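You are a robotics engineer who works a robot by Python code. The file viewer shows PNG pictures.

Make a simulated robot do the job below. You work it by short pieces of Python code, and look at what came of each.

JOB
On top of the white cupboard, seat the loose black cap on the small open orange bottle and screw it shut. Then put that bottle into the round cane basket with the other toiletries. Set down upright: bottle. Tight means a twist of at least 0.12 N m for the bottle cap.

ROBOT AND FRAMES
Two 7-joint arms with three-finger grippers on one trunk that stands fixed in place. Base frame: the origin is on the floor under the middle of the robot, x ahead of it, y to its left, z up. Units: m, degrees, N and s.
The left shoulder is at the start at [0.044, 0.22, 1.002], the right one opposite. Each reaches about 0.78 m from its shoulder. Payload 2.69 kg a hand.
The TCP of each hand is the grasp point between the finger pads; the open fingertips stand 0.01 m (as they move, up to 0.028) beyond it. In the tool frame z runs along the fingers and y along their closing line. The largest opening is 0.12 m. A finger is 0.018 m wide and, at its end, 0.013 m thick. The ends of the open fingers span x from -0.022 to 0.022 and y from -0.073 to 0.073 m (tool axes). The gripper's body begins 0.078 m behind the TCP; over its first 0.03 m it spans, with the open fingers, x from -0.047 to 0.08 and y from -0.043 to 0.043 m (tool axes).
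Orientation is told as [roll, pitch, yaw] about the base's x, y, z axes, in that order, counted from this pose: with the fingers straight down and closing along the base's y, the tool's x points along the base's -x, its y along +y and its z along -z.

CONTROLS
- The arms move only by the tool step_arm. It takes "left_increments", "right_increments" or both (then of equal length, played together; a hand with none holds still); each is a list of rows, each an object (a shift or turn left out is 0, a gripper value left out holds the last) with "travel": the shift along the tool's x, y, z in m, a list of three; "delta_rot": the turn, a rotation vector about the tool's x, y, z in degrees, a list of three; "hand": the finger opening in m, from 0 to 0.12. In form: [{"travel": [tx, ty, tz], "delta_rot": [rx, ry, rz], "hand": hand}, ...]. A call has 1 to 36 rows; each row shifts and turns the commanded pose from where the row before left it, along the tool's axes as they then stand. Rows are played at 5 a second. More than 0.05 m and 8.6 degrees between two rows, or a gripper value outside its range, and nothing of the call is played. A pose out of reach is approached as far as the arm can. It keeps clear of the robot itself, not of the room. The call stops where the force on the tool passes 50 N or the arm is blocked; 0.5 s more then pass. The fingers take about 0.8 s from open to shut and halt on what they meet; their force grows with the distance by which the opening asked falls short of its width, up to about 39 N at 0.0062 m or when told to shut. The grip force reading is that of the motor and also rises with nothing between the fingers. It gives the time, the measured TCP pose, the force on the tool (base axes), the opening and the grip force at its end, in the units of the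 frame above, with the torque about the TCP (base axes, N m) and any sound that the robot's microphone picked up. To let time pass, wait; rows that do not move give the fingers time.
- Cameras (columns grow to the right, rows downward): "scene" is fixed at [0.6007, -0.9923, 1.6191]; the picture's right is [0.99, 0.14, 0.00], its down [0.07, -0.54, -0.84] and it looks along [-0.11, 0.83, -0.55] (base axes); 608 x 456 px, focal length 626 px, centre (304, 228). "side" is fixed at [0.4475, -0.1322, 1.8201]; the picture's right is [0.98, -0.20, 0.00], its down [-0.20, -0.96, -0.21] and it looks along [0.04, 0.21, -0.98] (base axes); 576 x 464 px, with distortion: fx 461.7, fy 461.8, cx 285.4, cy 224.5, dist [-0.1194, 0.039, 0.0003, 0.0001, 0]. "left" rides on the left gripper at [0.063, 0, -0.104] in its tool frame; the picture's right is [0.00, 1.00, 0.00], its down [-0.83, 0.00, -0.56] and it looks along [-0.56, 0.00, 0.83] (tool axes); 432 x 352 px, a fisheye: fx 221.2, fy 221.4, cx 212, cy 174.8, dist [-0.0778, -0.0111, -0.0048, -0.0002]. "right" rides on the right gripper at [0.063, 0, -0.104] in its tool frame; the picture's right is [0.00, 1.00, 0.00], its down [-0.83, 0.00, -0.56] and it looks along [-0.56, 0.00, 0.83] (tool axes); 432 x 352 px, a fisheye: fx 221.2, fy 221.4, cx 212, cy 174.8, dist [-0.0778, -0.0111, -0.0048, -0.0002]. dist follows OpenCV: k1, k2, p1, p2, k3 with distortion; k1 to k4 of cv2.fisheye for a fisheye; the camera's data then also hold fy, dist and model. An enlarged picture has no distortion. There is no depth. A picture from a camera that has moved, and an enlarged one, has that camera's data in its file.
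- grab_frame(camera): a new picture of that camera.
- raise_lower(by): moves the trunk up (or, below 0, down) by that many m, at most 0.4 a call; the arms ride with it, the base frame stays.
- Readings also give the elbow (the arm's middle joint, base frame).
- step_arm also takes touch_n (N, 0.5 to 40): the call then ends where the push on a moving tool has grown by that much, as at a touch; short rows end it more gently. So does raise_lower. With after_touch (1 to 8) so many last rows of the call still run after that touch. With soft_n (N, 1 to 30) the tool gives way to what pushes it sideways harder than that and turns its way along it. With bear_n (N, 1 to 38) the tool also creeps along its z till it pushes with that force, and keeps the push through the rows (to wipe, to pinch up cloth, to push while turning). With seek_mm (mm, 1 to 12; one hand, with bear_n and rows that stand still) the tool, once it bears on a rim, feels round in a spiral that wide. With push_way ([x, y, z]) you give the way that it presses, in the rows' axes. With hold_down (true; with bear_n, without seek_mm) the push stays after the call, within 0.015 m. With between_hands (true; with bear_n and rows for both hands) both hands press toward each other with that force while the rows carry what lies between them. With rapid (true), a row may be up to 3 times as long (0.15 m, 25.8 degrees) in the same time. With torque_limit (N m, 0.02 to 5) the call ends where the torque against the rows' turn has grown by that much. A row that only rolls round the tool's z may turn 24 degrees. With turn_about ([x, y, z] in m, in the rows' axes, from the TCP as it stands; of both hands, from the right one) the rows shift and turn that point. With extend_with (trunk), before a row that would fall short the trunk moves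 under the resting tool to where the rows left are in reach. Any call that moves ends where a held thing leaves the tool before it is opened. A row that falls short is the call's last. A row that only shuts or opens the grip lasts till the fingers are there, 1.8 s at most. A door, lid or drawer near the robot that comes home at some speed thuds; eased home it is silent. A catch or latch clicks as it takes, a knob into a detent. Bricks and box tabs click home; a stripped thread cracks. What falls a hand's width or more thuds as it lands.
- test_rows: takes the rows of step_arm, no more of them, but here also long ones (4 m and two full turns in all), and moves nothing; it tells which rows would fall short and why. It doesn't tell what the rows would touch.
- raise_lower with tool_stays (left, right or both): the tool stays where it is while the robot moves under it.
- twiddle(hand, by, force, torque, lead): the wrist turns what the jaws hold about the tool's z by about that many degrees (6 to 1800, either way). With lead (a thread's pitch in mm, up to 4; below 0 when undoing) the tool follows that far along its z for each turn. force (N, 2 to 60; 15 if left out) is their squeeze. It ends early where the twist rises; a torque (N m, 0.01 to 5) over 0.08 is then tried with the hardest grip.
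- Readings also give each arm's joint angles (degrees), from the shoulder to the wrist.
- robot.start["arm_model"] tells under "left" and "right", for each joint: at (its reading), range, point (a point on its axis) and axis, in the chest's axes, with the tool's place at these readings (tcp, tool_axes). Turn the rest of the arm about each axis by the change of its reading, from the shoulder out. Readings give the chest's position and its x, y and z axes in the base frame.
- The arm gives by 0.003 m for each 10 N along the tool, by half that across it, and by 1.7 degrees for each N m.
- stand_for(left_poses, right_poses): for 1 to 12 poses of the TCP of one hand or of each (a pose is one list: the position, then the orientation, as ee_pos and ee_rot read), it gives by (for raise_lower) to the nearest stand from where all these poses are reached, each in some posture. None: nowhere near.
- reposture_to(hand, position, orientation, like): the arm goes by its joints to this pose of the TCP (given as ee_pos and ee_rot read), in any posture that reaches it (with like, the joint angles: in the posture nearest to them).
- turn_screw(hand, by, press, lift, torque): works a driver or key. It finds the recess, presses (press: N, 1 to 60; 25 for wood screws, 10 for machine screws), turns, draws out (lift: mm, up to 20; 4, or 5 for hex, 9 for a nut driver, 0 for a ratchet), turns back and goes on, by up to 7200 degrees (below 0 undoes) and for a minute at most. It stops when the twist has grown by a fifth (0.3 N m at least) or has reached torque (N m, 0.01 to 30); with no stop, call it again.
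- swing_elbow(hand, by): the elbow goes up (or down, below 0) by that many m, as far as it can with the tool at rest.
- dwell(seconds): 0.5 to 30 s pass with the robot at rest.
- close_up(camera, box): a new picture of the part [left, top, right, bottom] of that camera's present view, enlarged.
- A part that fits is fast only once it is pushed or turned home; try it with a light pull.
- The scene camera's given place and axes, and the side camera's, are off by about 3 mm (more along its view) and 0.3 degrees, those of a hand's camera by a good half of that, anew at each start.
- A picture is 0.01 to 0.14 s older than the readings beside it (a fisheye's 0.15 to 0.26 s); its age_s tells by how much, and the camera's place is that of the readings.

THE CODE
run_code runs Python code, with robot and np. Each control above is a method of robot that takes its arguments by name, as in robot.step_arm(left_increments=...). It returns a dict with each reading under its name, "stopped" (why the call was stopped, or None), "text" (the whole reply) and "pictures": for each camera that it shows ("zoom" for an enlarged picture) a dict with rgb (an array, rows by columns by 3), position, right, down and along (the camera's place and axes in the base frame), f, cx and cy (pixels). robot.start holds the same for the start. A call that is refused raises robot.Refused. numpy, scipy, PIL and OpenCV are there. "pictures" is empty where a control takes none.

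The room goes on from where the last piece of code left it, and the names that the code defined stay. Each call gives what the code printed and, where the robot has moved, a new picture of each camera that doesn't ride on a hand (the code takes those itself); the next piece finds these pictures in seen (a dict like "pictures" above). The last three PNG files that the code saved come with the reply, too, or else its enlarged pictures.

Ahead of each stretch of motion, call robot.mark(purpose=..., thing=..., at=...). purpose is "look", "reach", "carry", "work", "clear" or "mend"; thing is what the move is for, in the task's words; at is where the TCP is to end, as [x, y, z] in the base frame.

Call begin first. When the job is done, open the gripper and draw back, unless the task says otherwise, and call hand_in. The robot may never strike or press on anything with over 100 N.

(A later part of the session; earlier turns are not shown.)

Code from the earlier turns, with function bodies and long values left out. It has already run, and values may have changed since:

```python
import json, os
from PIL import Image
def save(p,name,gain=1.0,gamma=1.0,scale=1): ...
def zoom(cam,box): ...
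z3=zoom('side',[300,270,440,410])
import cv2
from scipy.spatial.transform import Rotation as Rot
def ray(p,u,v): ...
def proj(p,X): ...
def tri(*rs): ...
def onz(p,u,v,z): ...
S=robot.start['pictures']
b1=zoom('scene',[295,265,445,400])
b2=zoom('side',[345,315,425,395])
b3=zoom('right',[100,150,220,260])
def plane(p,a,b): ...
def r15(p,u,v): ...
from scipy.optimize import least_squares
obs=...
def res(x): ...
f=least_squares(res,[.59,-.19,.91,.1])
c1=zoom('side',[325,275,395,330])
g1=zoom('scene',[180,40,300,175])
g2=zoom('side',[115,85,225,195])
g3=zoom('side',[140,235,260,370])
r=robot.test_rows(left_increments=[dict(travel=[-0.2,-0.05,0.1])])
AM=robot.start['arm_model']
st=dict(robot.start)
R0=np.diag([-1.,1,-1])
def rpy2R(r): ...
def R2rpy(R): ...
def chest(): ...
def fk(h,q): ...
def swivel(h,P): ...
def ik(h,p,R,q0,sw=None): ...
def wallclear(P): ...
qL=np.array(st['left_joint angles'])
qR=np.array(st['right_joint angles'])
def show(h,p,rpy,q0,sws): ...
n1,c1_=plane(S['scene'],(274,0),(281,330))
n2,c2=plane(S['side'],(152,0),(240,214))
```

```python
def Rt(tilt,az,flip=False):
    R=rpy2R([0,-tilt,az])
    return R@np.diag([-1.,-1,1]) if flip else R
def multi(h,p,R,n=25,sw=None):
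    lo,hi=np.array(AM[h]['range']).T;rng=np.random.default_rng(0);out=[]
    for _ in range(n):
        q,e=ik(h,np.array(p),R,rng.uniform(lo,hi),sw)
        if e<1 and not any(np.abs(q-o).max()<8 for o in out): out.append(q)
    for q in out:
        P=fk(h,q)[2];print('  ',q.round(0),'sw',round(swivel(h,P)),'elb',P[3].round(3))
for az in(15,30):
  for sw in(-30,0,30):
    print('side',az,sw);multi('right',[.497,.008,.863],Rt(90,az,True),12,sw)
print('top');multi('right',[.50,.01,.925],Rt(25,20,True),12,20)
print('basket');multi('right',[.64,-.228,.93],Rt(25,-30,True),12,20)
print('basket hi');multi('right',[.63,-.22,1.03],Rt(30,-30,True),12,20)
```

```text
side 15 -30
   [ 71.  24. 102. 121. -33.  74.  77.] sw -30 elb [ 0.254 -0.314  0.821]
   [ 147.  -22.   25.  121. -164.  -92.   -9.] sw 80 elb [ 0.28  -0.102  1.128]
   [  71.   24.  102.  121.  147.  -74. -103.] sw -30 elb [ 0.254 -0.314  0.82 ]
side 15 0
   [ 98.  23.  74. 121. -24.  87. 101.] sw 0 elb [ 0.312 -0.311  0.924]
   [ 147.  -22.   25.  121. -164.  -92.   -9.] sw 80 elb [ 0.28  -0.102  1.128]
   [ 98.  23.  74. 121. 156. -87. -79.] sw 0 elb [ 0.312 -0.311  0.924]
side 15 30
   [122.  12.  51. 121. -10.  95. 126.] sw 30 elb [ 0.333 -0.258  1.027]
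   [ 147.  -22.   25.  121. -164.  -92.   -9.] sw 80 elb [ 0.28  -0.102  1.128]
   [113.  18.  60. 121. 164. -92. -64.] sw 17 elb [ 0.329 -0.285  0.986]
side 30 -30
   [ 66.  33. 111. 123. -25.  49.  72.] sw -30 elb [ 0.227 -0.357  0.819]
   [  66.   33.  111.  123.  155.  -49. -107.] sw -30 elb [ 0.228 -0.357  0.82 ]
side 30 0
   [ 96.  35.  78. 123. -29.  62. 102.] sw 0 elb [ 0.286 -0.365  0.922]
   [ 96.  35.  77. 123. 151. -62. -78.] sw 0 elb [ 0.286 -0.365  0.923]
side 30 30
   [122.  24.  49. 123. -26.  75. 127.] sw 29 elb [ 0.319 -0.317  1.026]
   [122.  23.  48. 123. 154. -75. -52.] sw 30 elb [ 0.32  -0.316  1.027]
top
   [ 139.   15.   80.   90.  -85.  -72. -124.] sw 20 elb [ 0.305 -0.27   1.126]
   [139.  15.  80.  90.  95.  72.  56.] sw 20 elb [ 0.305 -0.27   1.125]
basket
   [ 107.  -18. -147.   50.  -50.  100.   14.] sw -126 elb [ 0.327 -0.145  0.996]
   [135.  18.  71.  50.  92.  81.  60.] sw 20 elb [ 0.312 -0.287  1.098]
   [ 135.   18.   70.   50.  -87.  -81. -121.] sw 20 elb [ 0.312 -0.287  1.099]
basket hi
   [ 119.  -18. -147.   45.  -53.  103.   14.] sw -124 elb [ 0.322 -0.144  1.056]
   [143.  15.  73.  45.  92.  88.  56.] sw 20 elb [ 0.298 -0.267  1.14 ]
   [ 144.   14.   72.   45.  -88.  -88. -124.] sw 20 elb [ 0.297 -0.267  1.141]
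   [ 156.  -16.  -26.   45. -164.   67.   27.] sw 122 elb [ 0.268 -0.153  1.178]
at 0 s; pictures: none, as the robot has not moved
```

```python
from scipy.spatial import cKDTree
def pose(h): return np.array(st[h+'_ee_pos'],float),rpy2R(st[h+'_ee_rot'])
for h,pix in(('left',[(661,443),(619,441),(603,439)]),('right',[(463,552),(411,549),(389,547),(339,545)])):
    p,R=pose(h)
    for x,uv in zip((-.022,-.004,.004,.022),pix): print(h,proj(g1,p+R@[x,.06,.01])[0]*1.5,uv)
l1=zoom('left',[205,215,250,260]); l2=zoom('left',[140,175,178,212])
save({'rgb':np.hstack([l1['rgb'],l2['rgb']])},'z1.png',1.6,0.8,1.5)
print('pred left mouth/base',proj(l1,[[.6438,.2302,.9054],[.644,.2304,.8393]])*1.5,'cap',proj(l2,[[.5508,.0975,.8527],[.5508,.0975,.8385]])*1.5+[l1['rgb'].shape[1]*1.5,0])
def box(x,y,z,s=0.008):
    g=np.meshgrid(*[np.linspace(a,b,max(2,int(np.ceil((b-a)/s))+1)) for a,b in(x,y,z)]);return np.stack([a.ravel() for a in g],1)
def handpts(o=0.06,tip=0.026):
    w=o/2
    return np.vstack([box((-.022,.022),(w,w+.013),(tip-.05,tip)),box((-.009,.009),(-w-.013,-w),(tip-.05,tip)),
      box((-.022,.022),(.02,max(w+.013,.035)),(-.078,tip-.05)),box((-.009,.009),(-max(w+.013,.035),-.02),(-.078,tip-.05)),
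      box((-.03,.03),(-.043,.043),(-.135,-.078)),box((-.05,-.03),(-.018,.018),(-.125,-.085)),box((.03,.092),(-.015,.015),(-.14,-.095)),box((-.033,.033),(-.033,.033),(-.255,-.135))])
def armpts(h,q,o):
    p,R,P=fk(h,q);return p+handpts(o)@R.T,np.linspace(P[3],P[5],12)
def armdist(q1,o1,q2,o2):
    A,a=armpts('left',q1,o1);B,b=armpts('right',q2,o2);tA,tB=cKDTree(A),cKDTree(B)
    return min(tA.query(B)[0].min(),tA.query(b)[0].min()-.04,tB.query(a)[0].min()-.04,cKDTree(a).query(b)[0].min()-.08)
RB=Rt(27,35);G=np.array([.644,.230,.871])-RB[:,2]*0.010;PRE=G-RB[:,2]*0.085
qpre,e=ik('left',PRE,RB,qL,75);print(PRE,qpre.round(0),e,wallclear(fk('left',qpre)[2]))
qg,e=ik('left',G,RB,qpre,75);print(G,qg.round(0),e,wallclear(fk('left',qg)[2]))
for s in np.linspace(0,1,9):
    q=qL+(qpre-qL)*s;p,R,P=fk('left',q);print(p,R2rpy(R).round(0),P[3],wallclear(P).round(3),armpts('left',q,.12)[0][:,1].max().round(3),armdist(q,.12,qR,.12).round(3))
RS=Rt(90,22,True);SP=np.array([.505,.01,.864])-RS[:,2]*0.09
qs,e=ik('right',SP,RS,np.array([96,35,78,123,-29,62,102.]),0);print(qs.round(0),e)
qc,e=ik('left',np.array([.551,.097,.95]),rpy2R([0,0,101]),qg,60)
for s in np.linspace(0,1,11):
    q=qR+(qs-qR)*s;p,R,P=fk('right',q);print(p,R[:,2].round(2),P[3],armdist(qc,.06,q,.12).round(3),armdist(qpre,.12,q,.12).round(3))
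```

```text
left [655.7634 440.9501] (661, 443)
left [614.8056 438.647 ] (619, 441)
left [596.641  437.6255] (603, 439)
right [461.8392 553.2759] (463, 552)
right [410.9879 550.1885] (411, 549)
right [388.4477 548.8199] (389, 547)
right [337.8673 545.7489] (339, 545)
pred left mouth/base [[320.5845 462.0376]
 [300.5886 172.3306]] cap [[971.5272 357.768 ]
 [988.5784 305.0693]]
[0.6087 0.2053 0.9556] [158.   1.  19.  62. -39. -61.  61.] 5.838455660927547e-05 0.13018664356131326
[0.6403 0.2274 0.8799] [147.   2.  17.  56. -41. -54.  60.] 2.0322310459482964e-05 0.11577137167951555
[0.3543 0.2001 1.0634] [ 0. -0.  0.] [0.1836 0.3899 1.1951] 0.086 0.273 0.135
[0.3836 0.1855 1.0427] [-1.  1.  5.] [0.1981 0.3699 1.2006] 0.078 0.261 0.123
[0.4139 0.1761 1.0208] [-1.  1. 11.] [0.2117 0.3492 1.2041] 0.075 0.253 0.13
[0.4452 0.1722 0.9992] [-0. -0. 16.] [0.2243 0.3279 1.2057] 0.076 0.248 0.14
[0.4772 0.1735 0.9795] [ 1. -3. 22.] [0.2358 0.3062 1.2056] 0.081 0.25 0.134
[0.5097 0.1791 0.9636] [ 1. -7. 26.] [0.2461 0.2843 1.2038] 0.089 0.256 0.141
[0.5427 0.1878 0.9534] [  1. -13.  30.] [0.255  0.2622 1.2004] 0.1 0.265 0.158
[0.5758 0.1974 0.9503] [  1. -19.  33.] [0.2625 0.24   1.1958] 0.114 0.275 0.165
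[0.6087 0.2053 0.9556] [  0. -27.  35.] [0.2685 0.2179 1.1899] 0.13 0.283 0.155
[ 96.  34.  68. 139. -33.  88.  98.] 5.9823115127845354e-05
[ 0.3347 -0.0806  1.1455] [ 0. -0. -1.] [ 0.2055 -0.2807  1.2383] 0.126 0.155
[ 0.3707 -0.0229  1.0907] [-0.    0.24 -0.97] [ 0.2335 -0.2891  1.214 ] 0.07 0.101
[0.3925 0.0318 1.0451] [-0.01  0.47 -0.88] [ 0.2579 -0.2975  1.1863] 0.039 0.067
[0.4042 0.079  1.0105] [-0.02  0.67 -0.74] [ 0.278  -0.3058  1.1557] 0.034 0.039
[0.4104 0.1145 0.9866] [ 0.02  0.83 -0.55] [ 0.2937 -0.314   1.1229] 0.043 0.023
[0.4154 0.1349 0.9708] [ 0.09  0.93 -0.35] [ 0.3046 -0.3222  1.0886] 0.033 0.015
[0.4217 0.1378 0.9586] [ 0.22  0.96 -0.15] [ 0.3106 -0.3303  1.0535] 0.023 0.008
[0.4292 0.1222 0.9448] [ 0.4   0.92 -0.  ] [ 0.3117 -0.3383  1.0182] 0.003 0.018
[0.4352 0.0885 0.9252] [0.6  0.8  0.08] [ 0.308  -0.3462  0.9836] 0.005 0.058
[0.4346 0.0388 0.8977] [0.79 0.61 0.08] [ 0.2996 -0.354   0.9502] 0.063 0.133
[ 0.4216 -0.0237  0.864 ] [ 0.93  0.37 -0.  ] [ 0.2868 -0.3617  0.9187] 0.106 0.172
at 0 s; pictures: z1.png
```

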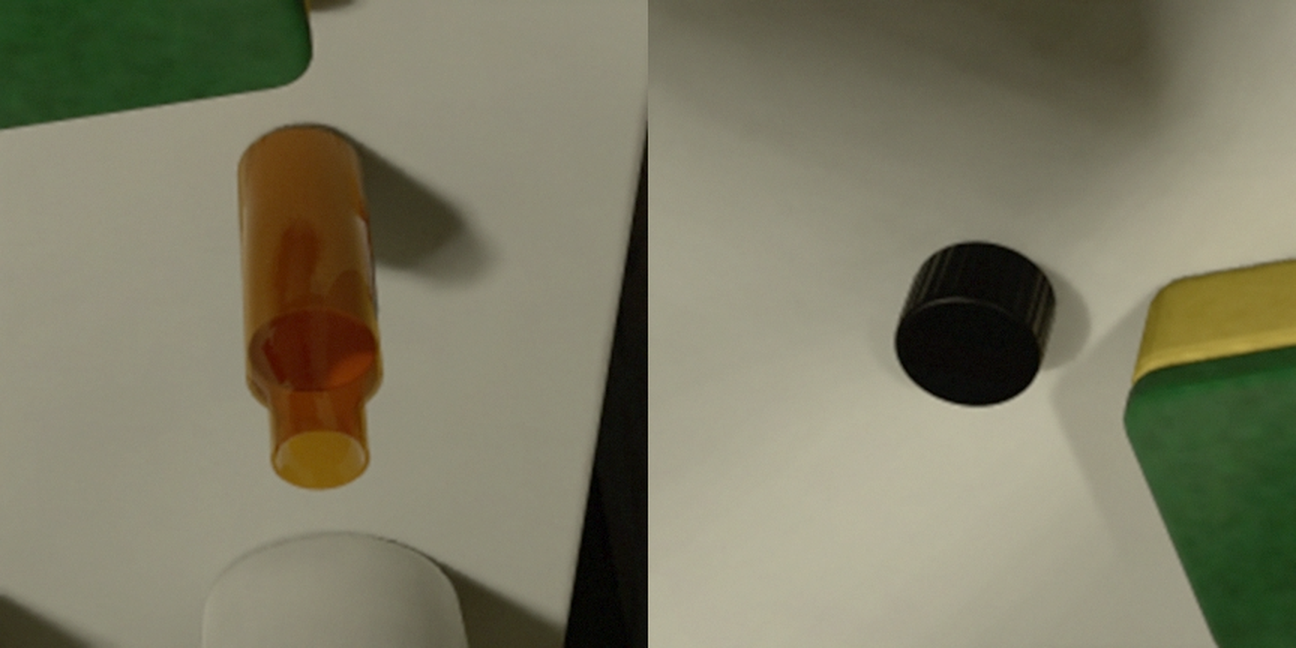

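```python
def upd(r,hs=('left','right')):
    for k,v in r.items():
        if k not in('pictures','text'): st[k]=v
    print('stopped:',r['stopped'],'t',r.get('clock'))
    for h in hs:
        q=np.array(st[h+'_joint angles']);P=fk(h,q)[2]
        print(h,st[h+'_ee_pos'],st[h+'_ee_rot'],'F',st[h+'_ft_force'],'T',st[h+'_torque'],'open',st[h+'_opening'],st[h+'_grasp_force'],'q',q,'sw',round(swivel(h,P)),'wall',wallclear(P).round(3))
    return r
robot.mark(purpose='reach',thing='small open orange bottle',at=G.tolist())
r=upd(robot.reposture_to(hand='left',position=PRE.tolist(),orientation=[0,-27,35],like=qpre.tolist()))
print(r['text'])
h1=robot.grab_frame(camera='left')['pictures']['left'];save(h1,'z1.png',1.6,0.8,2)
def zoomat(cam,X,half,ref=None):
    p=ref or robot.grab_frame(camera=cam)['pictures'][cam];u,v=proj(p,X)[0];H,W=p['rgb'].shape[:2]
    return zoom(cam,[int(max(0,u-half)),int(max(0,v-half)),int(min(W,u+half)),int(min(H,v+half))])
def circ(c,r,ax=(0,0,1),n=40):
    ax=np.array(ax,float);ax/=np.linalg.norm(ax);a=np.cross(ax,[0,1,0.01]);a/=np.linalg.norm(a);b=np.cross(ax,a);t=np.linspace(0,2*np.pi,n,endpoint=False)
    return np.array(c)+r*(np.outer(np.cos(t),a)+np.outer(np.sin(t),b))
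def over(p,name,ptsl,gain=1.6,gamma=.8,scale=2):
    a=(np.clip(p['rgb']/255*gain,0,1)**gamma*255).astype(np.uint8)
    a=cv2.resize(a,None,fx=scale,fy=scale,interpolation=cv2.INTER_CUBIC)
    cols=[(0,255,255),(255,0,255),(0,255,0),(255,255,0)]
    for i,pts in enumerate(ptsl):
        for u,v in proj(p,pts)*scale:
            if abs(u)<5e3 and abs(v)<5e3: cv2.circle(a,(int(round(u)),int(round(v))),1,cols[i%4],-1)
    Image.fromarray(a).save(name)
h2=zoomat('left',[.644,.23,.872],40,h1)
over(h2,'z2.png',[circ([.644,.2303,.9054],.0088),circ([.644,.2303,.8393],.0125)])
```

```text
stopped: None t 1.9
left [0.6082, 0.2049, 0.9549] [0.4, -26.7, 34.7] F [0.2, 0.1, -0.7] T [-0.02, 0.03, -0.03] open 0.1201 0.2 q [158.2   0.4  17.7  61.  -36.6 -60.7  59.3] sw 77 wall 0.134
right [0.3351, -0.0806, 1.1449] [0.0, 0.0, 0.0] F [-0.1, 0.3, 1.1] T [0.0, -0.04, -0.01] open 0.1197 0.0 q [ 169.6   17.4   81.2   72.2  -39.4 -113.5   61.6] sw 29 wall 0.41
clock: 1.9
left_ee_pos: [0.6082, 0.2049, 0.9549]
left_ee_rot: [0.4, -26.7, 34.7]
left_ft_force: [0.2, 0.1, -0.7]
left_torque: [-0.02, 0.03, -0.03]
left_opening: 0.1201
left_grasp_force: 0.2
left_joint angles: [158.2, 0.4, 17.7, 61.0, -36.6, -60.7, 59.3]
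left_elbow: [0.2681, 0.2142, 1.1883]
right_ee_pos: [0.3351, -0.0806, 1.1449]
right_ee_rot: [0.0, 0.0, 0.0]
right_ft_force: [-0.1, 0.3, 1.1]
right_torque: [0.0, -0.04, -0.01]
right_opening: 0.1197
right_grasp_force: 0.0
right_joint angles: [169.6, 17.4, 81.2, 72.2, -39.4, -113.5, 61.6]
right_elbow: [0.2064, -0.2816, 1.2373]
trunk travel left (down, up): [-0.37, 0.068]
chest position: [0.026, -0.0, 1.0095]
chest axes: [[0.9211, 0.0, -0.3894], [0.0, 1.0, 0.0], [0.3894, 0.0, 0.9211]]
at 2 s; pictures: scene, side, z1.png, z2.png
```

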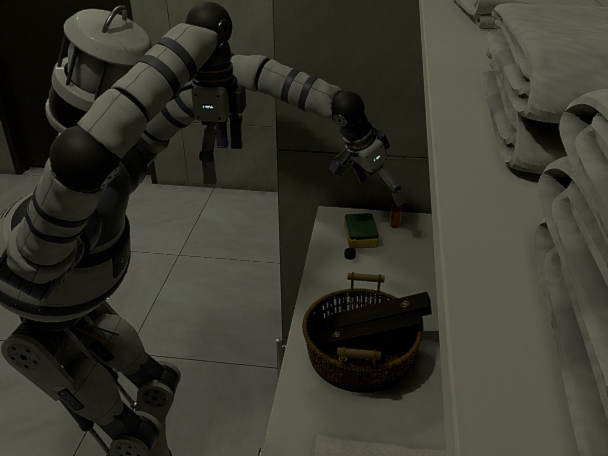

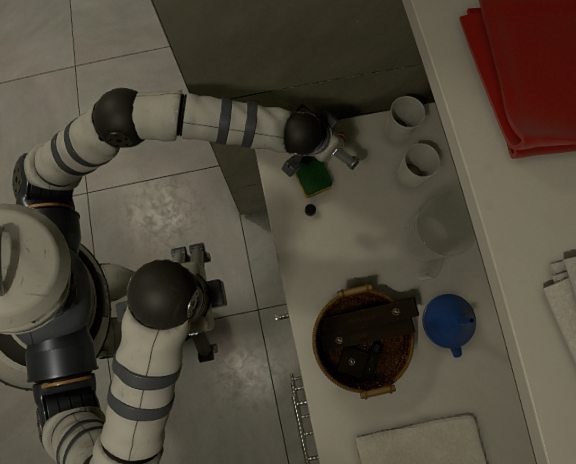

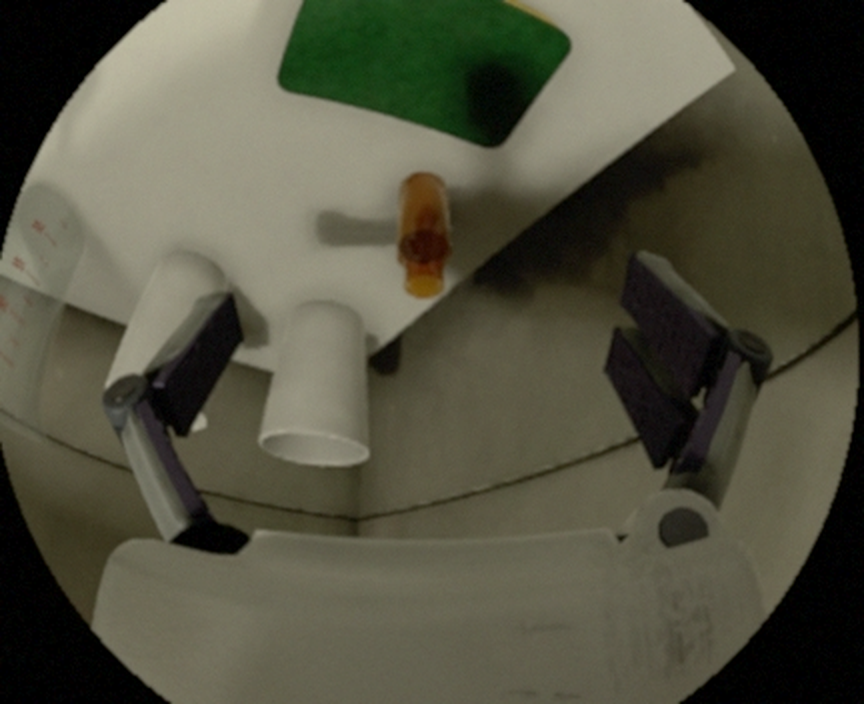

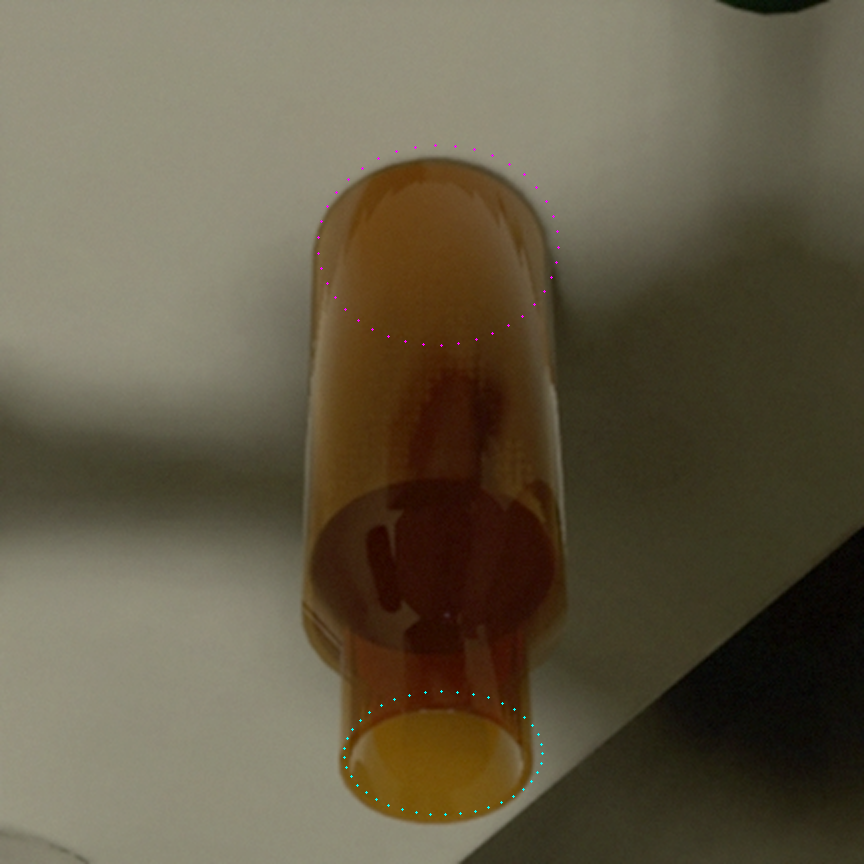

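```python
cal={}
for h,nm in(('left','z1.png'),('right','z2.png')):
    p,R=pose(h);w=st[h+'_opening']/2
    A=p+np.array([[.009,-w,.01],[-.009,-w,.01]])@R.T;B=p+np.array([[x,w,.01] for x in(.022,.004,-.004,-.022)])@R.T
    za=zoomat(h,A.mean(0),40);zb=zoomat(h,B.mean(0),40);cal[h]=(za,zb,A,B,p,R)
    over(za,'a.png',[A],2.2,.6,1.5);over(zb,'b.png',[B],2.2,.6,1.5)
    Image.fromarray(np.hstack([np.array(Image.open('a.png')),np.array(Image.open('b.png'))])).save(nm)
    print(h,proj(za,A)*1.5,proj(zb,B)*1.5+[648,0],za['f'],zb['f'])
os.remove('a.png');os.remove('b.png')
```

```text
left [[356.9726 265.094 ]
 [402.6724 421.4878]] [[983.1701 139.4326]
 [932.8609 314.8184]
 [912.9315 384.2955]
 [872.6229 524.8177]] 865.3 859.5
right [[355.7541 264.7863]
 [400.0531 421.9615]] [[987.9583 133.0127]
 [935.9777 308.7851]
 [915.3823 378.4286]
 [873.72   519.3101]] 864.1 865.3
at 2 s; pictures: z1.png, z2.png
```

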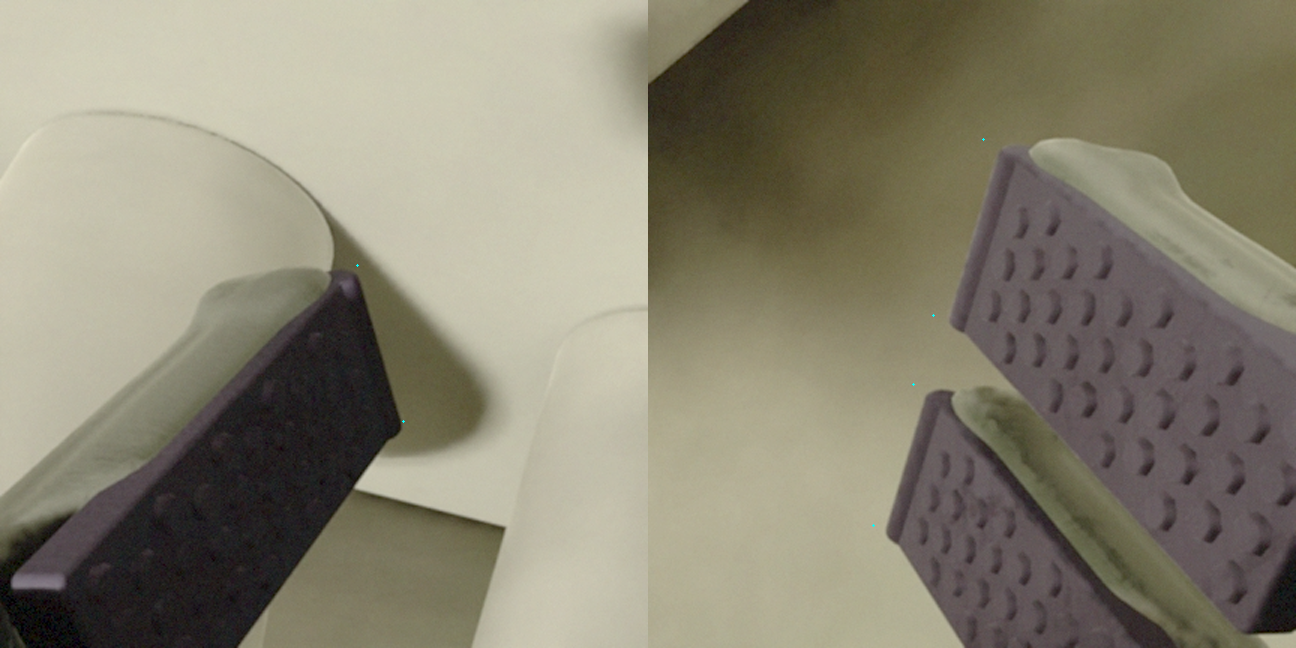

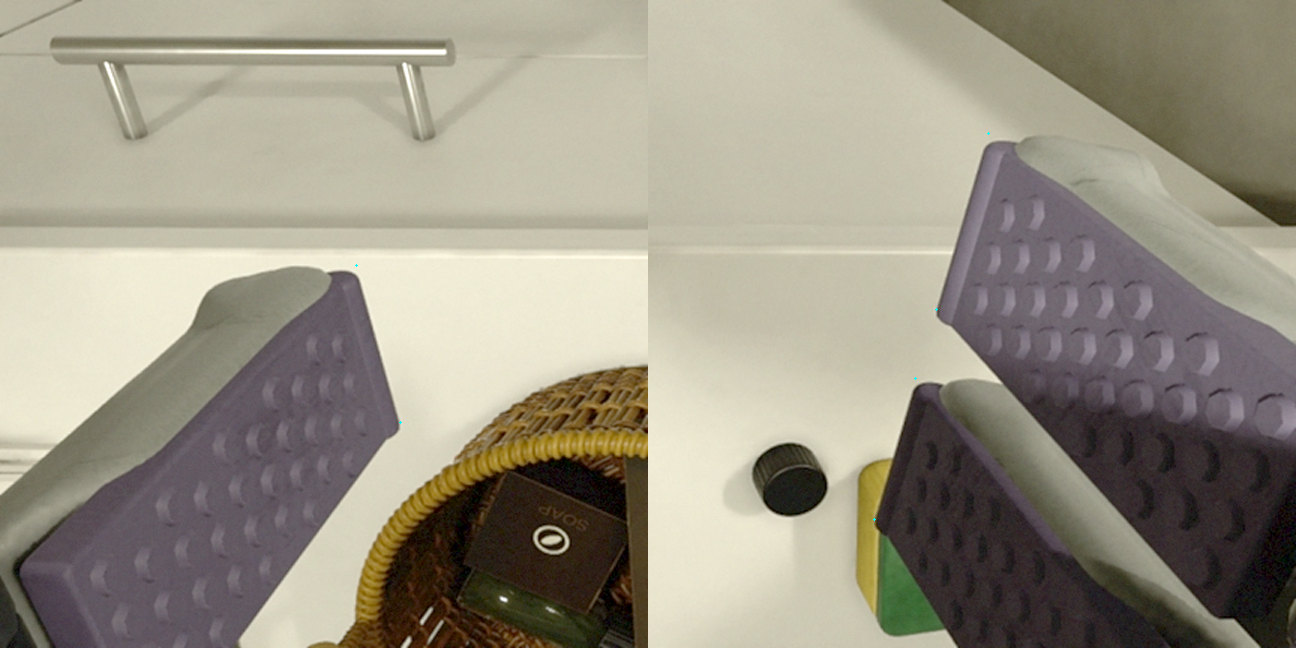

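```python
from scipy.spatial.transform import Slerp
def torows(p,R,poses,hands=None):
    rows=[]
    for i,(p2,R2) in enumerate(poses):
        row=dict(travel=(R.T@(p2-p)).tolist(),delta_rot=Rot.from_matrix(R.T@R2).as_rotvec(degrees=True).tolist())
        if hands is not None and hands[i] is not None: row['hand']=float(hands[i])
        rows.append(row);p,R=p2,R2
    return rows
def ease(n):
    t=np.arange(1,n+1)/n;return 0.35*t+0.65*(3*t*t-2*t**3)
def bez(P,s):
    P=np.array(P,float)
    while len(P)>1:P=P[:-1]*(1-s)+P[1:]*s
    return P[0]
def path(p,R,p2,R2,n,via=(),rot=(0,1)):
    ss=np.linspace(0,1,200);C=np.array([bez([p,*via,p2],s) for s in ss]);L=np.r_[0,np.cumsum(np.linalg.norm(np.diff(C,axis=0),axis=1))]+ss*1e-9
    sl=Slerp([0,1],Rot.from_matrix([R,R2]))
    return [(bez([p,*via,p2],np.interp(e*L[-1],L,ss)),sl(np.clip((e-rot[0])/(rot[1]-rot[0]),0,1)).as_matrix()) for e in ease(n)]
def lim(rows): return round(max(np.linalg.norm(r.get('travel',[0,0,0])) for r in rows),4),round(max(np.linalg.norm(r.get('delta_rot',[0,0,0])) for r in rows),2)
def go(h,rows,**kw): return upd(robot.step_arm(**{h+'_increments':rows},**kw),(h,))
BOT=np.array([.6446,.2301])
G=np.array([*BOT,.871])-RB[:,2]*0.010
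p,R=pose('left');ps=path(p,R,G,RB,7)
rows=torows(p,R,ps,[.09,.07,.055,.046,None,None,None]);print(lim(rows))
r=go('left',rows)
print(r['pictures'].keys())
h1=robot.grab_frame(camera='left')['pictures']['left'];save(h1,'z1.png',1.6,0.8,2)
p,R=pose('left');w=st['left_opening']/2
def tips(h,tip=.026):
    p,R=pose(h);w=st[h+'_opening']/2
    return p+np.array([[x,-w,tip] for x in np.linspace(-.009,.009,7)]+[[x,w,tip] for x in [*np.linspace(-.022,-.004,7),*np.linspace(.004,.022,7)]])@R.T
s1=zoomat('scene',[*BOT,.875],28);over(s1,'z2.png',[tips('left'),circ([*BOT,.9054],.0088)],2.5,.7,1.5)
h2=zoomat('left',[*BOT,.875],65,h1);over(h2,'z3.png',[tips('left'),circ([*BOT,.9054],.0088),circ([*BOT,.839],.0125)],2,.7,2)
```

```text
(np.float64(0.016), np.float64(0.09))
stopped: None t 3.8
left [0.6424, 0.2286, 0.8807] [-0.1, -27.2, 34.9] F [0.6, -0.1, -0.5] T [-0.01, -0.02, 0.03] open 0.0457 0.0 q [146.9   1.1  14.4  55.2 -37.8 -53.4  58.6] sw 77 wall 0.119
dict_keys([])
at 4 s; pictures: scene, side, z1.png, z2.png, z3.png
```

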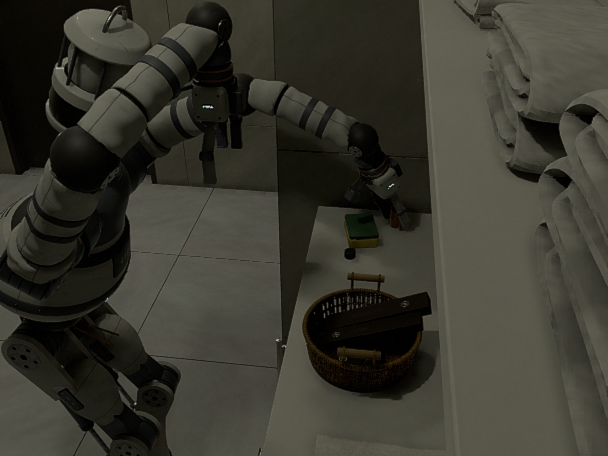

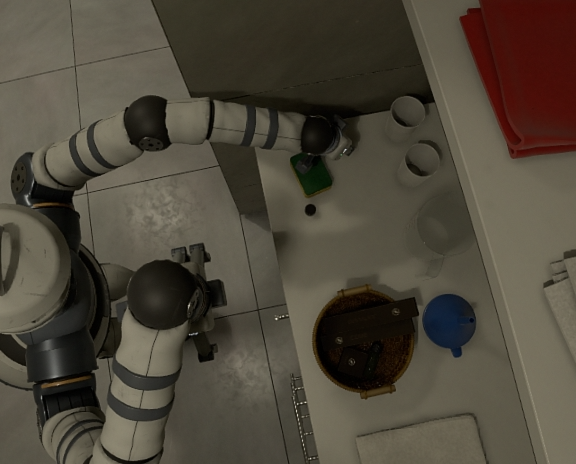

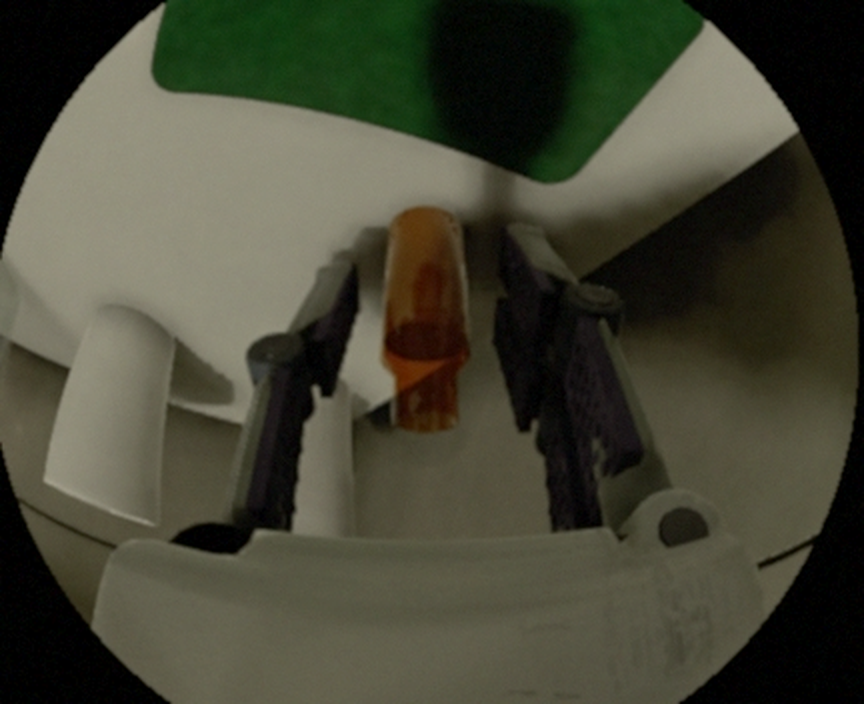

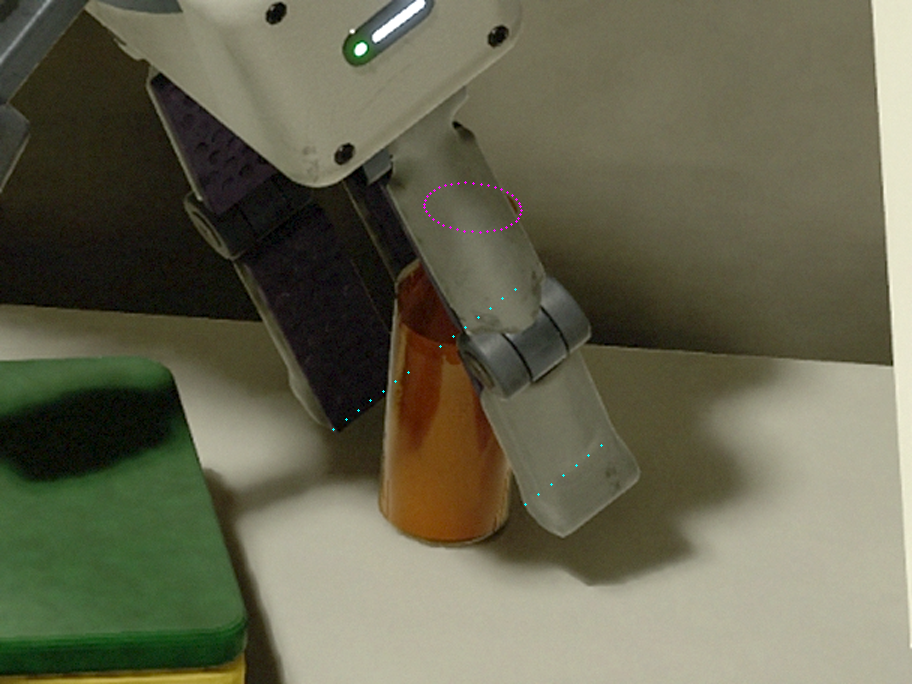

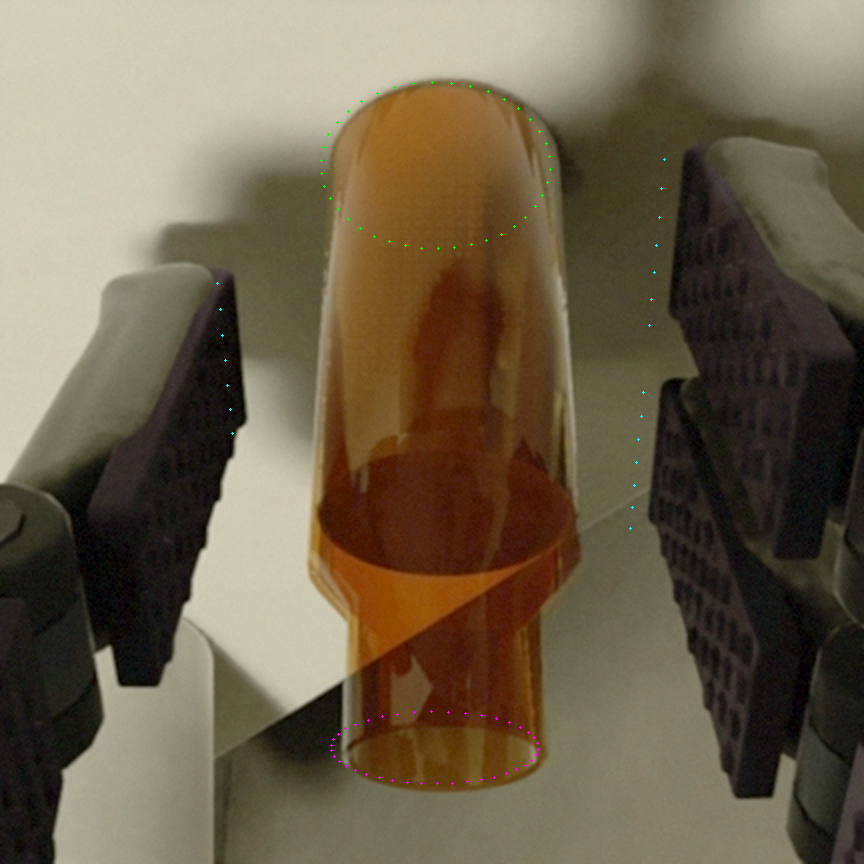

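```python
r=go('left',[dict(hand=.034),dict(hand=.020),dict()])
h2=zoomat('left',[*BOT,.875],65,h1);over(h2,'z3.png',[tips('left',.0275),circ([*BOT,.9054],.0088),circ([*BOT,.839],.0125)],2,.7,2)
pG,RG=pose('left');bot_in_L=RG.T@(np.array([*BOT,.838])-pG)
qg=np.array(st['left_joint angles'])
for tgt,az,tilt in(([.42,-.03,.87],22,90),([.42,-.08,.90],22,90),([.42,-.08,.90],10,90),([.44,-.10,.98],10,90),([.43,-.04,.95],10,90),([.44,-.04,.88],5,90)):
  for sw in(-50,-25,0):
    qs,e=ik('right',np.array(tgt),Rt(tilt,az,True),np.array([80,35,90,123,-29,62,90.]),sw)
    T=[fk('right',qR+(qs-qR)*s)[0] for s in np.linspace(0,1,13)]
    print(tgt,az,sw,qs.round(0),round(e,1),'ymax',np.max(T,0)[:2].round(3),'len',np.linalg.norm(np.diff(T,axis=0),axis=1).sum().round(3),[min(armdist(ql,.05,qR+(qs-qR)*s,.12) for s in np.linspace(0,1,13)).round(3) for ql in(qg,qc)])
```

```text
stopped: None t 5.2
left [0.6426, 0.2285, 0.8804] [-0.4, -27.0, 35.6] F [0.2, 0.6, -0.1] T [0.04, -0.04, 0.0] open 0.0239 18.6 q [146.8   1.1  14.5  55.  -37.5 -53.4  58.9] sw 77 wall 0.119
[0.42, -0.03, 0.87] 22 -50 [ 42.  31. 122. 141. -34.  60.  56.] 0.0 ymax [0.425 0.157] len 0.569 [np.float64(0.01), np.float64(0.026)]
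[0.42, -0.03, 0.87] 22 -25 [ 68.  39.  97. 141. -36.  74.  78.] 0.0 ymax [0.429 0.142] len 0.506 [np.float64(0.024), np.float64(0.022)]
[0.42, -0.03, 0.87] 22 0 [ 97.  36.  69. 141. -33.  88.  98.] 0.0 ymax [0.434 0.135] len 0.491 [np.float64(0.031), np.float64(0.007)]
[0.42, -0.08, 0.9] 22 -50 [ 34.  33. 141. 144. -21.  51.  46.] 19.2 ymax [0.441 0.136] len 0.603 [np.float64(-0.003), np.float64(-0.011)]
[0.42, -0.08, 0.9] 22 -25 [ 53.  46. 120. 144. -29.  60.  69.] 19.2 ymax [0.442 0.119] len 0.513 [np.float64(0.016), np.float64(0.022)]
[0.42, -0.08, 0.9] 22 0 [ 81.  51.  90. 144. -33.  71.  89.] 19.3 ymax [0.444 0.101] len 0.468 [np.float64(0.029), np.float64(0.016)]
[0.42, -0.08, 0.9] 10 -50 [ 43.  28. 125. 144. -39.  73.  54.] 12.6 ymax [0.438 0.169] len 0.638 [np.float64(-0.011), np.float64(-0.006)]
[0.42, -0.08, 0.9] 10 -25 [ 66.  37. 103. 144. -37.  87.  72.] 12.6 ymax [0.442 0.153] len 0.566 [np.float64(-0.007), np.float64(0.016)]
[0.42, -0.08, 0.9] 10 0 [ 94.  36.  76. 144. -30. 100.  92.] 12.6 ymax [0.449 0.143] len 0.536 [np.float64(-0.007), np.float64(0.002)]
[0.44, -0.1, 0.98] 10 -50 [ 56.  21. 138. 144. -18.  82.  40.] 29.6 ymax [0.469 0.176] len 0.736 [np.float64(-0.027), np.float64(-0.039)]
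[0.44, -0.1, 0.98] 10 -25 [ 73.  33. 122. 144. -15.  88.  60.] 29.6 ymax [0.473 0.157] len 0.636 [np.float64(-0.022), np.float64(-0.035)]
[0.44, -0.1, 0.98] 10 0 [ 96.  40.  99. 144. -10.  93.  81.] 29.6 ymax [0.475 0.143] len 0.567 [np.float64(-0.012), np.float64(-0.038)]
[0.43, -0.04, 0.95] 10 -50 [ 58.  18. 121. 144. -31.  89.  47.] 1.5 ymax [0.435 0.199] len 0.683 [np.float64(-0.037), np.float64(-0.039)]
[0.43, -0.04, 0.95] 10 -25 [ 81.  26. 103. 144. -24. 100.  69.] 1.5 ymax [0.44  0.184] len 0.599 [np.float64(-0.039), np.float64(-0.037)]
[0.43, -0.04, 0.95] 10 0 [106.  27.  81. 144. -12. 108.  92.] 1.5 ymax [0.443 0.176] len 0.556 [np.float64(-0.038), np.float64(-0.032)]
[0.44, -0.04, 0.88] 5 -50 [ 52.  21. 113. 135. -45.  84.  59.] 0.0 ymax [0.452 0.192] len 0.641 [np.float64(-0.024), np.float64(0.015)]
[0.44, -0.04, 0.88] 5 -25 [ 76.  26.  92. 135. -36.  99.  77.] 0.0 ymax [0.458 0.178] len 0.588 [np.float64(-0.027), np.float64(0.001)]
[0.44, -0.04, 0.88] 5 0 [100.  23.  71. 135. -23. 111.  99.] 0.0 ymax [0.468 0.175] len 0.578 [np.float64(-0.023), np.float64(-0.003)]
at 5 s; pictures: scene, side, z3.png
```

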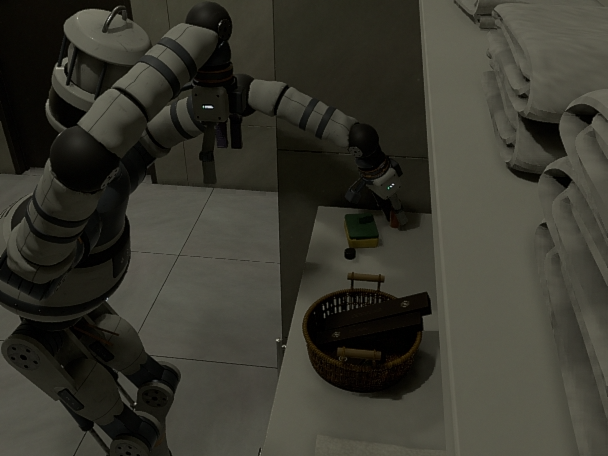

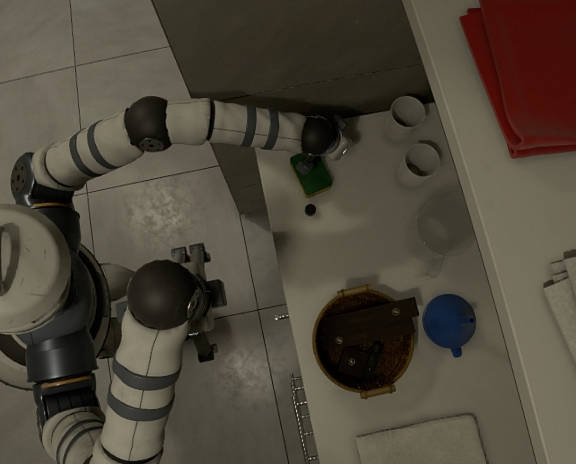

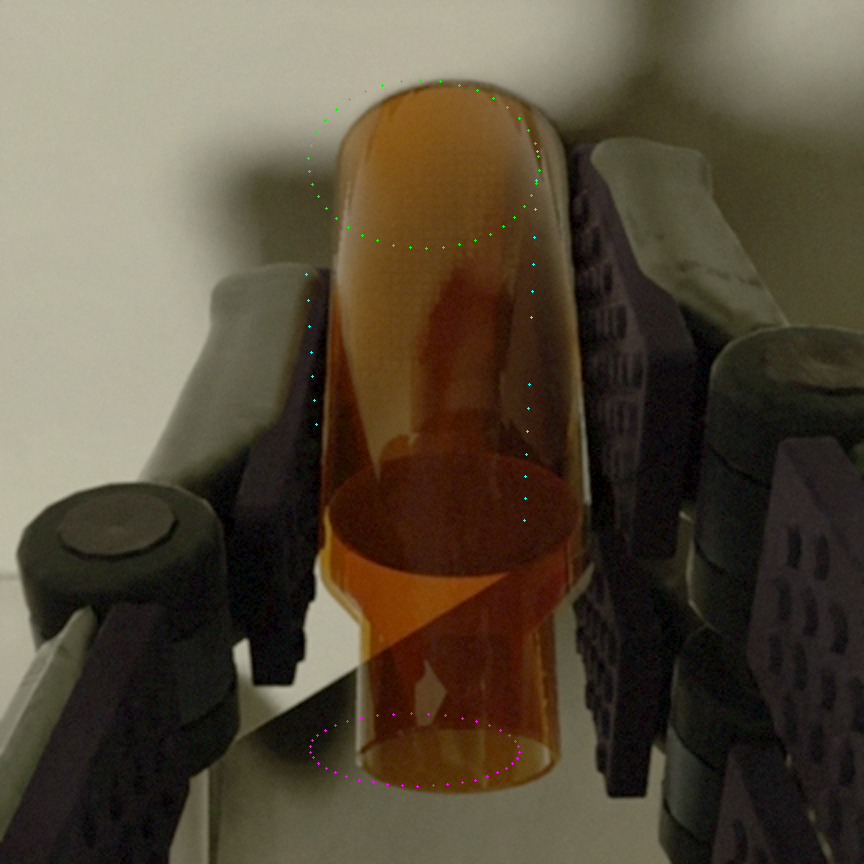

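```python
from scipy.optimize import minimize
WK=np.array([.500,.010]);RS=Rt(90,30,True)
SG=np.array([*WK,.8645])-RS[:,2]*0.011; SP=SG-RS[:,2]*0.10+[0,0,.006]
qs,e=ik('right',SP,RS,np.array([80,45,100,140,-29,62,90.]),-5);print(SP,qs.round(0),e)
ss=np.linspace(0,1,13)
def cost(qm):
    Q=[bez([qR,qm,qs],s) for s in ss];F=[fk('right',q) for q in Q]
    T=np.array([f[0] for f in F]);rr=[Rot.from_matrix(F[i][1].T@F[i+1][1]).magnitude() for i in range(12)]
    lo,hi=np.array(AM['right']['range']).T
    return 12*((np.diff(T,axis=0)**2).sum()*10+np.sum(np.square(rr))*0.1+(np.radians(np.diff(Q,axis=0))**2).sum()*0.03)+1e-2*np.sum(np.maximum(np.array(Q[1:])-hi+2,0)**2)
o=minimize(cost,(qR+qs)/2,method='L-BFGS-B',options=dict(maxiter=40,eps=1e-3));qm=o.x;print(qm.round(0))
for s in ss:
    q=bez([qR,qm,qs],s);p,R,P=fk('right',q);print(p.round(3),R[:,2].round(2),q.round(0),round(swivel('right',P)),P[3].round(2))
N=28
RP=[fk('right',bez([qR,qm,qs],s))[:2] for s in 0.5*ease(N)+0.5*np.arange(1,N+1)/N]
rowsR=torows(*pose('right'),RP);print(lim(rowsR))
print(robot.test_rows(right_increments=rowsR)['text'])
def follow(h,q,poses,sub=2):
    out=[];p0,R0_=fk(h,q)[:2]
    for p,R in poses:
        sl=Slerp([0,1],Rot.from_matrix([R0_,R]))
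        for k in range(1,sub+1): q,e=ik(h,p0+(p-p0)*k/sub,sl(k/sub).as_matrix(),q)
        out.append((q,e));p0,R0_=p,R
    return out
FR=follow('right',qR,RP)
for q,e in FR[::3]:print(q.round(0),round(e,1))
```

```text
[ 0.4039 -0.0455  0.8705] [ 83.  50.  82. 144. -38.  66.  92.] 4.352639645743012
[153.  90.  65. 136. -13. -33.  87.]
[ 0.335 -0.081  1.146] [ 0. -0. -1.] [ 170.   17.   81.   72.  -39. -114.   62.] 29 [ 0.21 -0.28  1.24]
[ 0.348 -0.088  1.115] [-0.04  0.24 -0.97] [ 166.   29.   79.   82.  -35. -100.   66.] 20 [ 0.21 -0.34  1.21]
[ 0.357 -0.085  1.086] [-0.07  0.46 -0.88] [163.  39.  77.  92. -32. -86.  70.] 14 [ 0.21 -0.38  1.18]
[ 0.363 -0.076  1.06 ] [-0.06  0.65 -0.75] [158.  47.  75. 100. -29. -72.  73.] 10 [ 0.2  -0.41  1.15]
[ 0.371 -0.064  1.039] [-0.03  0.8  -0.6 ] [153.  53.  74. 108. -27. -58.  76.] 8 [ 0.2  -0.44  1.12]
[ 0.38  -0.052  1.021] [ 0.05  0.89 -0.45] [146.  58.  73. 116. -26. -43.  79.] 7 [ 0.2  -0.45  1.09]
[ 0.391 -0.043  1.002] [ 0.15  0.94 -0.31] [140.  62.  73. 122. -26. -28.  82.] 7 [ 0.19 -0.46  1.07]
[ 0.402 -0.038  0.982] [ 0.28  0.94 -0.2 ] [132.  64.  74. 128. -26. -13.  84.] 7 [ 0.19 -0.47  1.04]
[ 0.412 -0.035  0.96 ] [ 0.41  0.91 -0.12] [124.  64.  74. 132. -27.   2.  87.] 7 [ 0.2  -0.47  1.02]
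[ 0.419 -0.034  0.937] [ 0.54  0.84 -0.06] [114.  63.  75. 136. -29.  18.  88.] 7 [ 0.2  -0.47  1.  ]
[ 0.42  -0.035  0.914] [ 0.66  0.75 -0.02] [105.  60.  77. 140. -31.  34.  90.] 5 [ 0.21 -0.46  0.97]
[ 0.417 -0.038  0.891] [0.77 0.64 0.01] [ 94.  56.  79. 142. -34.  50.  91.] 1 [ 0.22 -0.44  0.94]
[ 0.407 -0.044  0.868] [0.87 0.5  0.01] [ 83.  50.  82. 144. -38.  66.  92.] -7 [ 0.22 -0.42  0.89]
(np.float64(0.0123), np.float64(7.1))
every row is in reach
[ 168.   21.   81.   75.  -39. -110.   63.] 0.0
[163.  33.  81.  86. -36. -96.  69.] 0.0
[157.  44.  80.  97. -33. -79.  74.] 0.0
[149.  54.  78. 109. -30. -58.  79.] 0.0
[141.  61.  76. 119. -28. -36.  82.] 0.0
[132.  64.  73. 128. -25. -13.  84.] 0.0
[119.  64.  76. 134. -25.   9.  85.] 0.0
[106.  61.  78. 139. -30.  30.  89.] 0.0
[ 95.  55.  78. 142. -34.  50.  92.] 0.0
[ 86.  49.  79. 144. -38.  68.  94.] 0.0
at 5 s; pictures: scene, side
```

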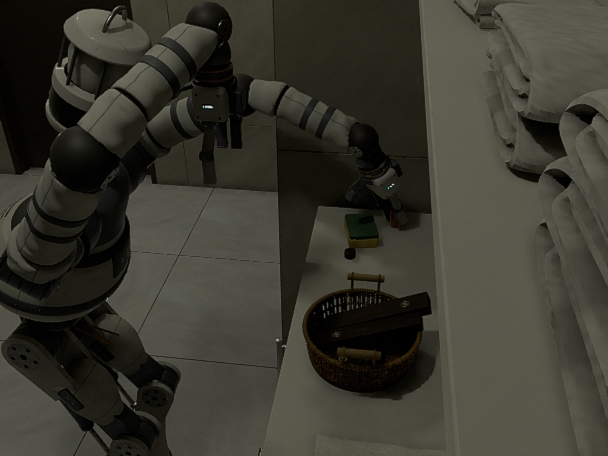

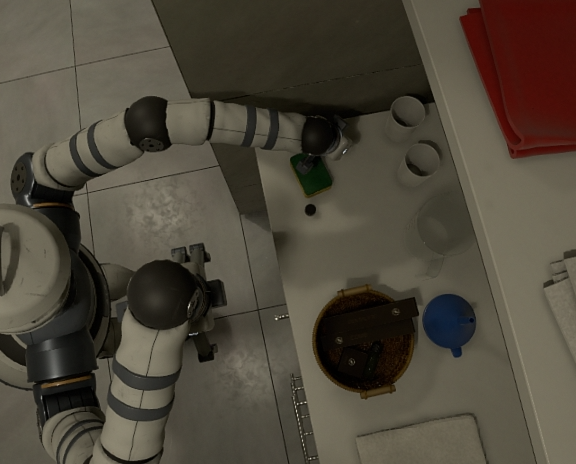

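```python
WK=np.array([.500,.015]);SG=np.array([*WK,.8645])-RS[:,2]*0.011; SP=SG-RS[:,2]*0.088+[0,0,.003]
qs,e=ik('right',SP,RS,np.array([80,45,100,140,-29,62,90.]),-3);print(SP,qs.round(0),e)
N=26
RP=[fk('right',bez([qR,qm,qs],s))[:2] for s in 0.5*ease(N)+0.5*np.arange(1,N+1)/N]
QR=[bez([qR,qm,qs],s) for s in 0.5*ease(N)+0.5*np.arange(1,N+1)/N]
for az in(0,15,35,50,65):
    RD=Rot.from_euler('z',az-35,degrees=True).as_matrix()@RB
    pD=np.array([*WK,.838+.008])-RD@bot_in_L
    LP=path(pG,RB,pD,RD,N+2,via=[pG+[0,0,.10],pG+[-.02,-.06,.085],pD+[0.005,0.01,.10]],rot=(.1,.9))
    FL=follow('left',qg,LP,1)
    d=[armdist(FL[i][0],.025,QR[min(i,N-1)],.055) for i in range(N+2)]
    print(az,'min',np.min(d).round(3),np.argmin(d),'end',d[-1].round(3),max(e for q,e in FL).round(1),FL[-1][0].round(0),min(q[3] for q,e in FL).round(0),min(wallclear(fk('left',q)[2]) for q,e in FL).round(3))
print(np.array([p+R@bot_in_L for p,R in LP]).round(3))
```

```text
[ 0.4143 -0.0345  0.8675] [ 90.  46.  76. 142. -36.  70.  96.] 4.5570153467317866e-05
0 min 0.041 27 end 0.041 0.0 [169.  -7.  35.  96. -49. -37.  67.] 52.0 0.119
15 min 0.041 16 end 0.046 0.0 [169. -13.  34.  91. -45. -44.  79.] 52.0 0.119
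35 min 0.02 16 end 0.042 0.0 [168. -23.  27.  81. -31. -53.  88.] 51.0 0.119
50 min 0.017 17 end 0.039 0.0 [161. -23.  30.  71. -35. -66. 102.] 50.0 0.119
65 min 0.016 16 end 0.039 0.0 [153. -23.  33.  59. -38. -79. 114.] 48.0 0.119
[[0.644 0.23  0.843]
 [0.644 0.23  0.85 ]
 [0.644 0.229 0.858]
 [0.643 0.228 0.867]
 [0.642 0.225 0.878]
 [0.64  0.22  0.888]
 [0.636 0.213 0.898]
 [0.631 0.203 0.906]
 [0.624 0.192 0.912]
 [0.617 0.18  0.917]
 [0.609 0.167 0.92 ]
 [0.6   0.154 0.922]
 [0.591 0.14  0.922]
 [0.582 0.127 0.922]
 [0.573 0.114 0.921]
 [0.563 0.101 0.92 ]
 [0.554 0.088 0.917]
 [0.545 0.076 0.914]
 [0.536 0.064 0.909]
 [0.528 0.053 0.904]
 [0.521 0.044 0.897]
 [0.515 0.035 0.89 ]
 [0.51  0.028 0.882]
 [0.506 0.023 0.874]
 [0.503 0.019 0.865]
 [0.501 0.017 0.858]
 [0.5   0.016 0.851]
 [0.5   0.015 0.846]]
at 5 s; pictures: none, as the robot has not moved
```

```python
RD=Rt(27,17);bot_in_L=RB.T@(np.array([*BOT,.838])-pG)
pD=np.array([*WK,.838+.006])-RD@bot_in_L
LP=path(pG,RB,pD,RD,N+2,via=[pG+[0,0,.09],pG+[-.02,-.06,.075],pD+[0.005,0.01,.085]],rot=(.1,.8))
rowsL=torows(pG,RB,LP)
rowsR=torows(*pose('right'),RP,[None]*3+list(np.linspace(.11,.055,8))+[None]*(N-11))+[dict(),dict()]
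print(lim(rowsL),lim(rowsR),robot.test_rows(left_increments=rowsL,right_increments=rowsR)['text'])
robot.mark(purpose='carry',thing='small open orange bottle',at=(pD-[0,0,.006]).tolist())
r=upd(robot.step_arm(left_increments=rowsL,right_increments=rowsR))
h1=robot.grab_frame(camera='right')['pictures']['right'];save(h1,'z1.png',1.6,0.8,2)
p,R=pose('left');b=p+R@bot_in_L;print(b)
bm=lambda b:[circ(b+[0,0,.001],.0123),circ(b+[0,0,.0675],.0088)]
s1=zoomat('scene',b+[0,0,.035],30);over(s1,'z2.png',bm(b),2.5,.7,1.5)
h2=zoomat('right',b+[0,0,.035],55,h1);over(h2,'z3.png',bm(b),2,.7,2)
```

```text
(np.float64(0.0156), np.float64(1.22)) (np.float64(0.0133), np.float64(7.72)) every row is in reach
stopped: None t 11.3
left [0.4981, 0.0135, 0.8884] [-0.2, -27.3, 17.1] F [0.3, -0.5, 0.5] T [0.0, 0.01, 0.0] open 0.0239 18.6 q [160.8  -4.7  45.2  90.2 -62.9 -54.5  91. ] sw 64 wall 0.183
right [0.4142, -0.0334, 0.8682] [111.0, 89.8, -39.0] F [0.6, 0.2, 0.5] T [0.0, 0.05, 0.0] open 0.0551 0.0 q [ 95.4  44.8  70.3 142.4 -36.2  72.6  98.8] sw 1 wall 0.491
[0.5007 0.0143 0.846 ]
at 11 s; pictures: scene, side, z1.png, z2.png, z3.png
```

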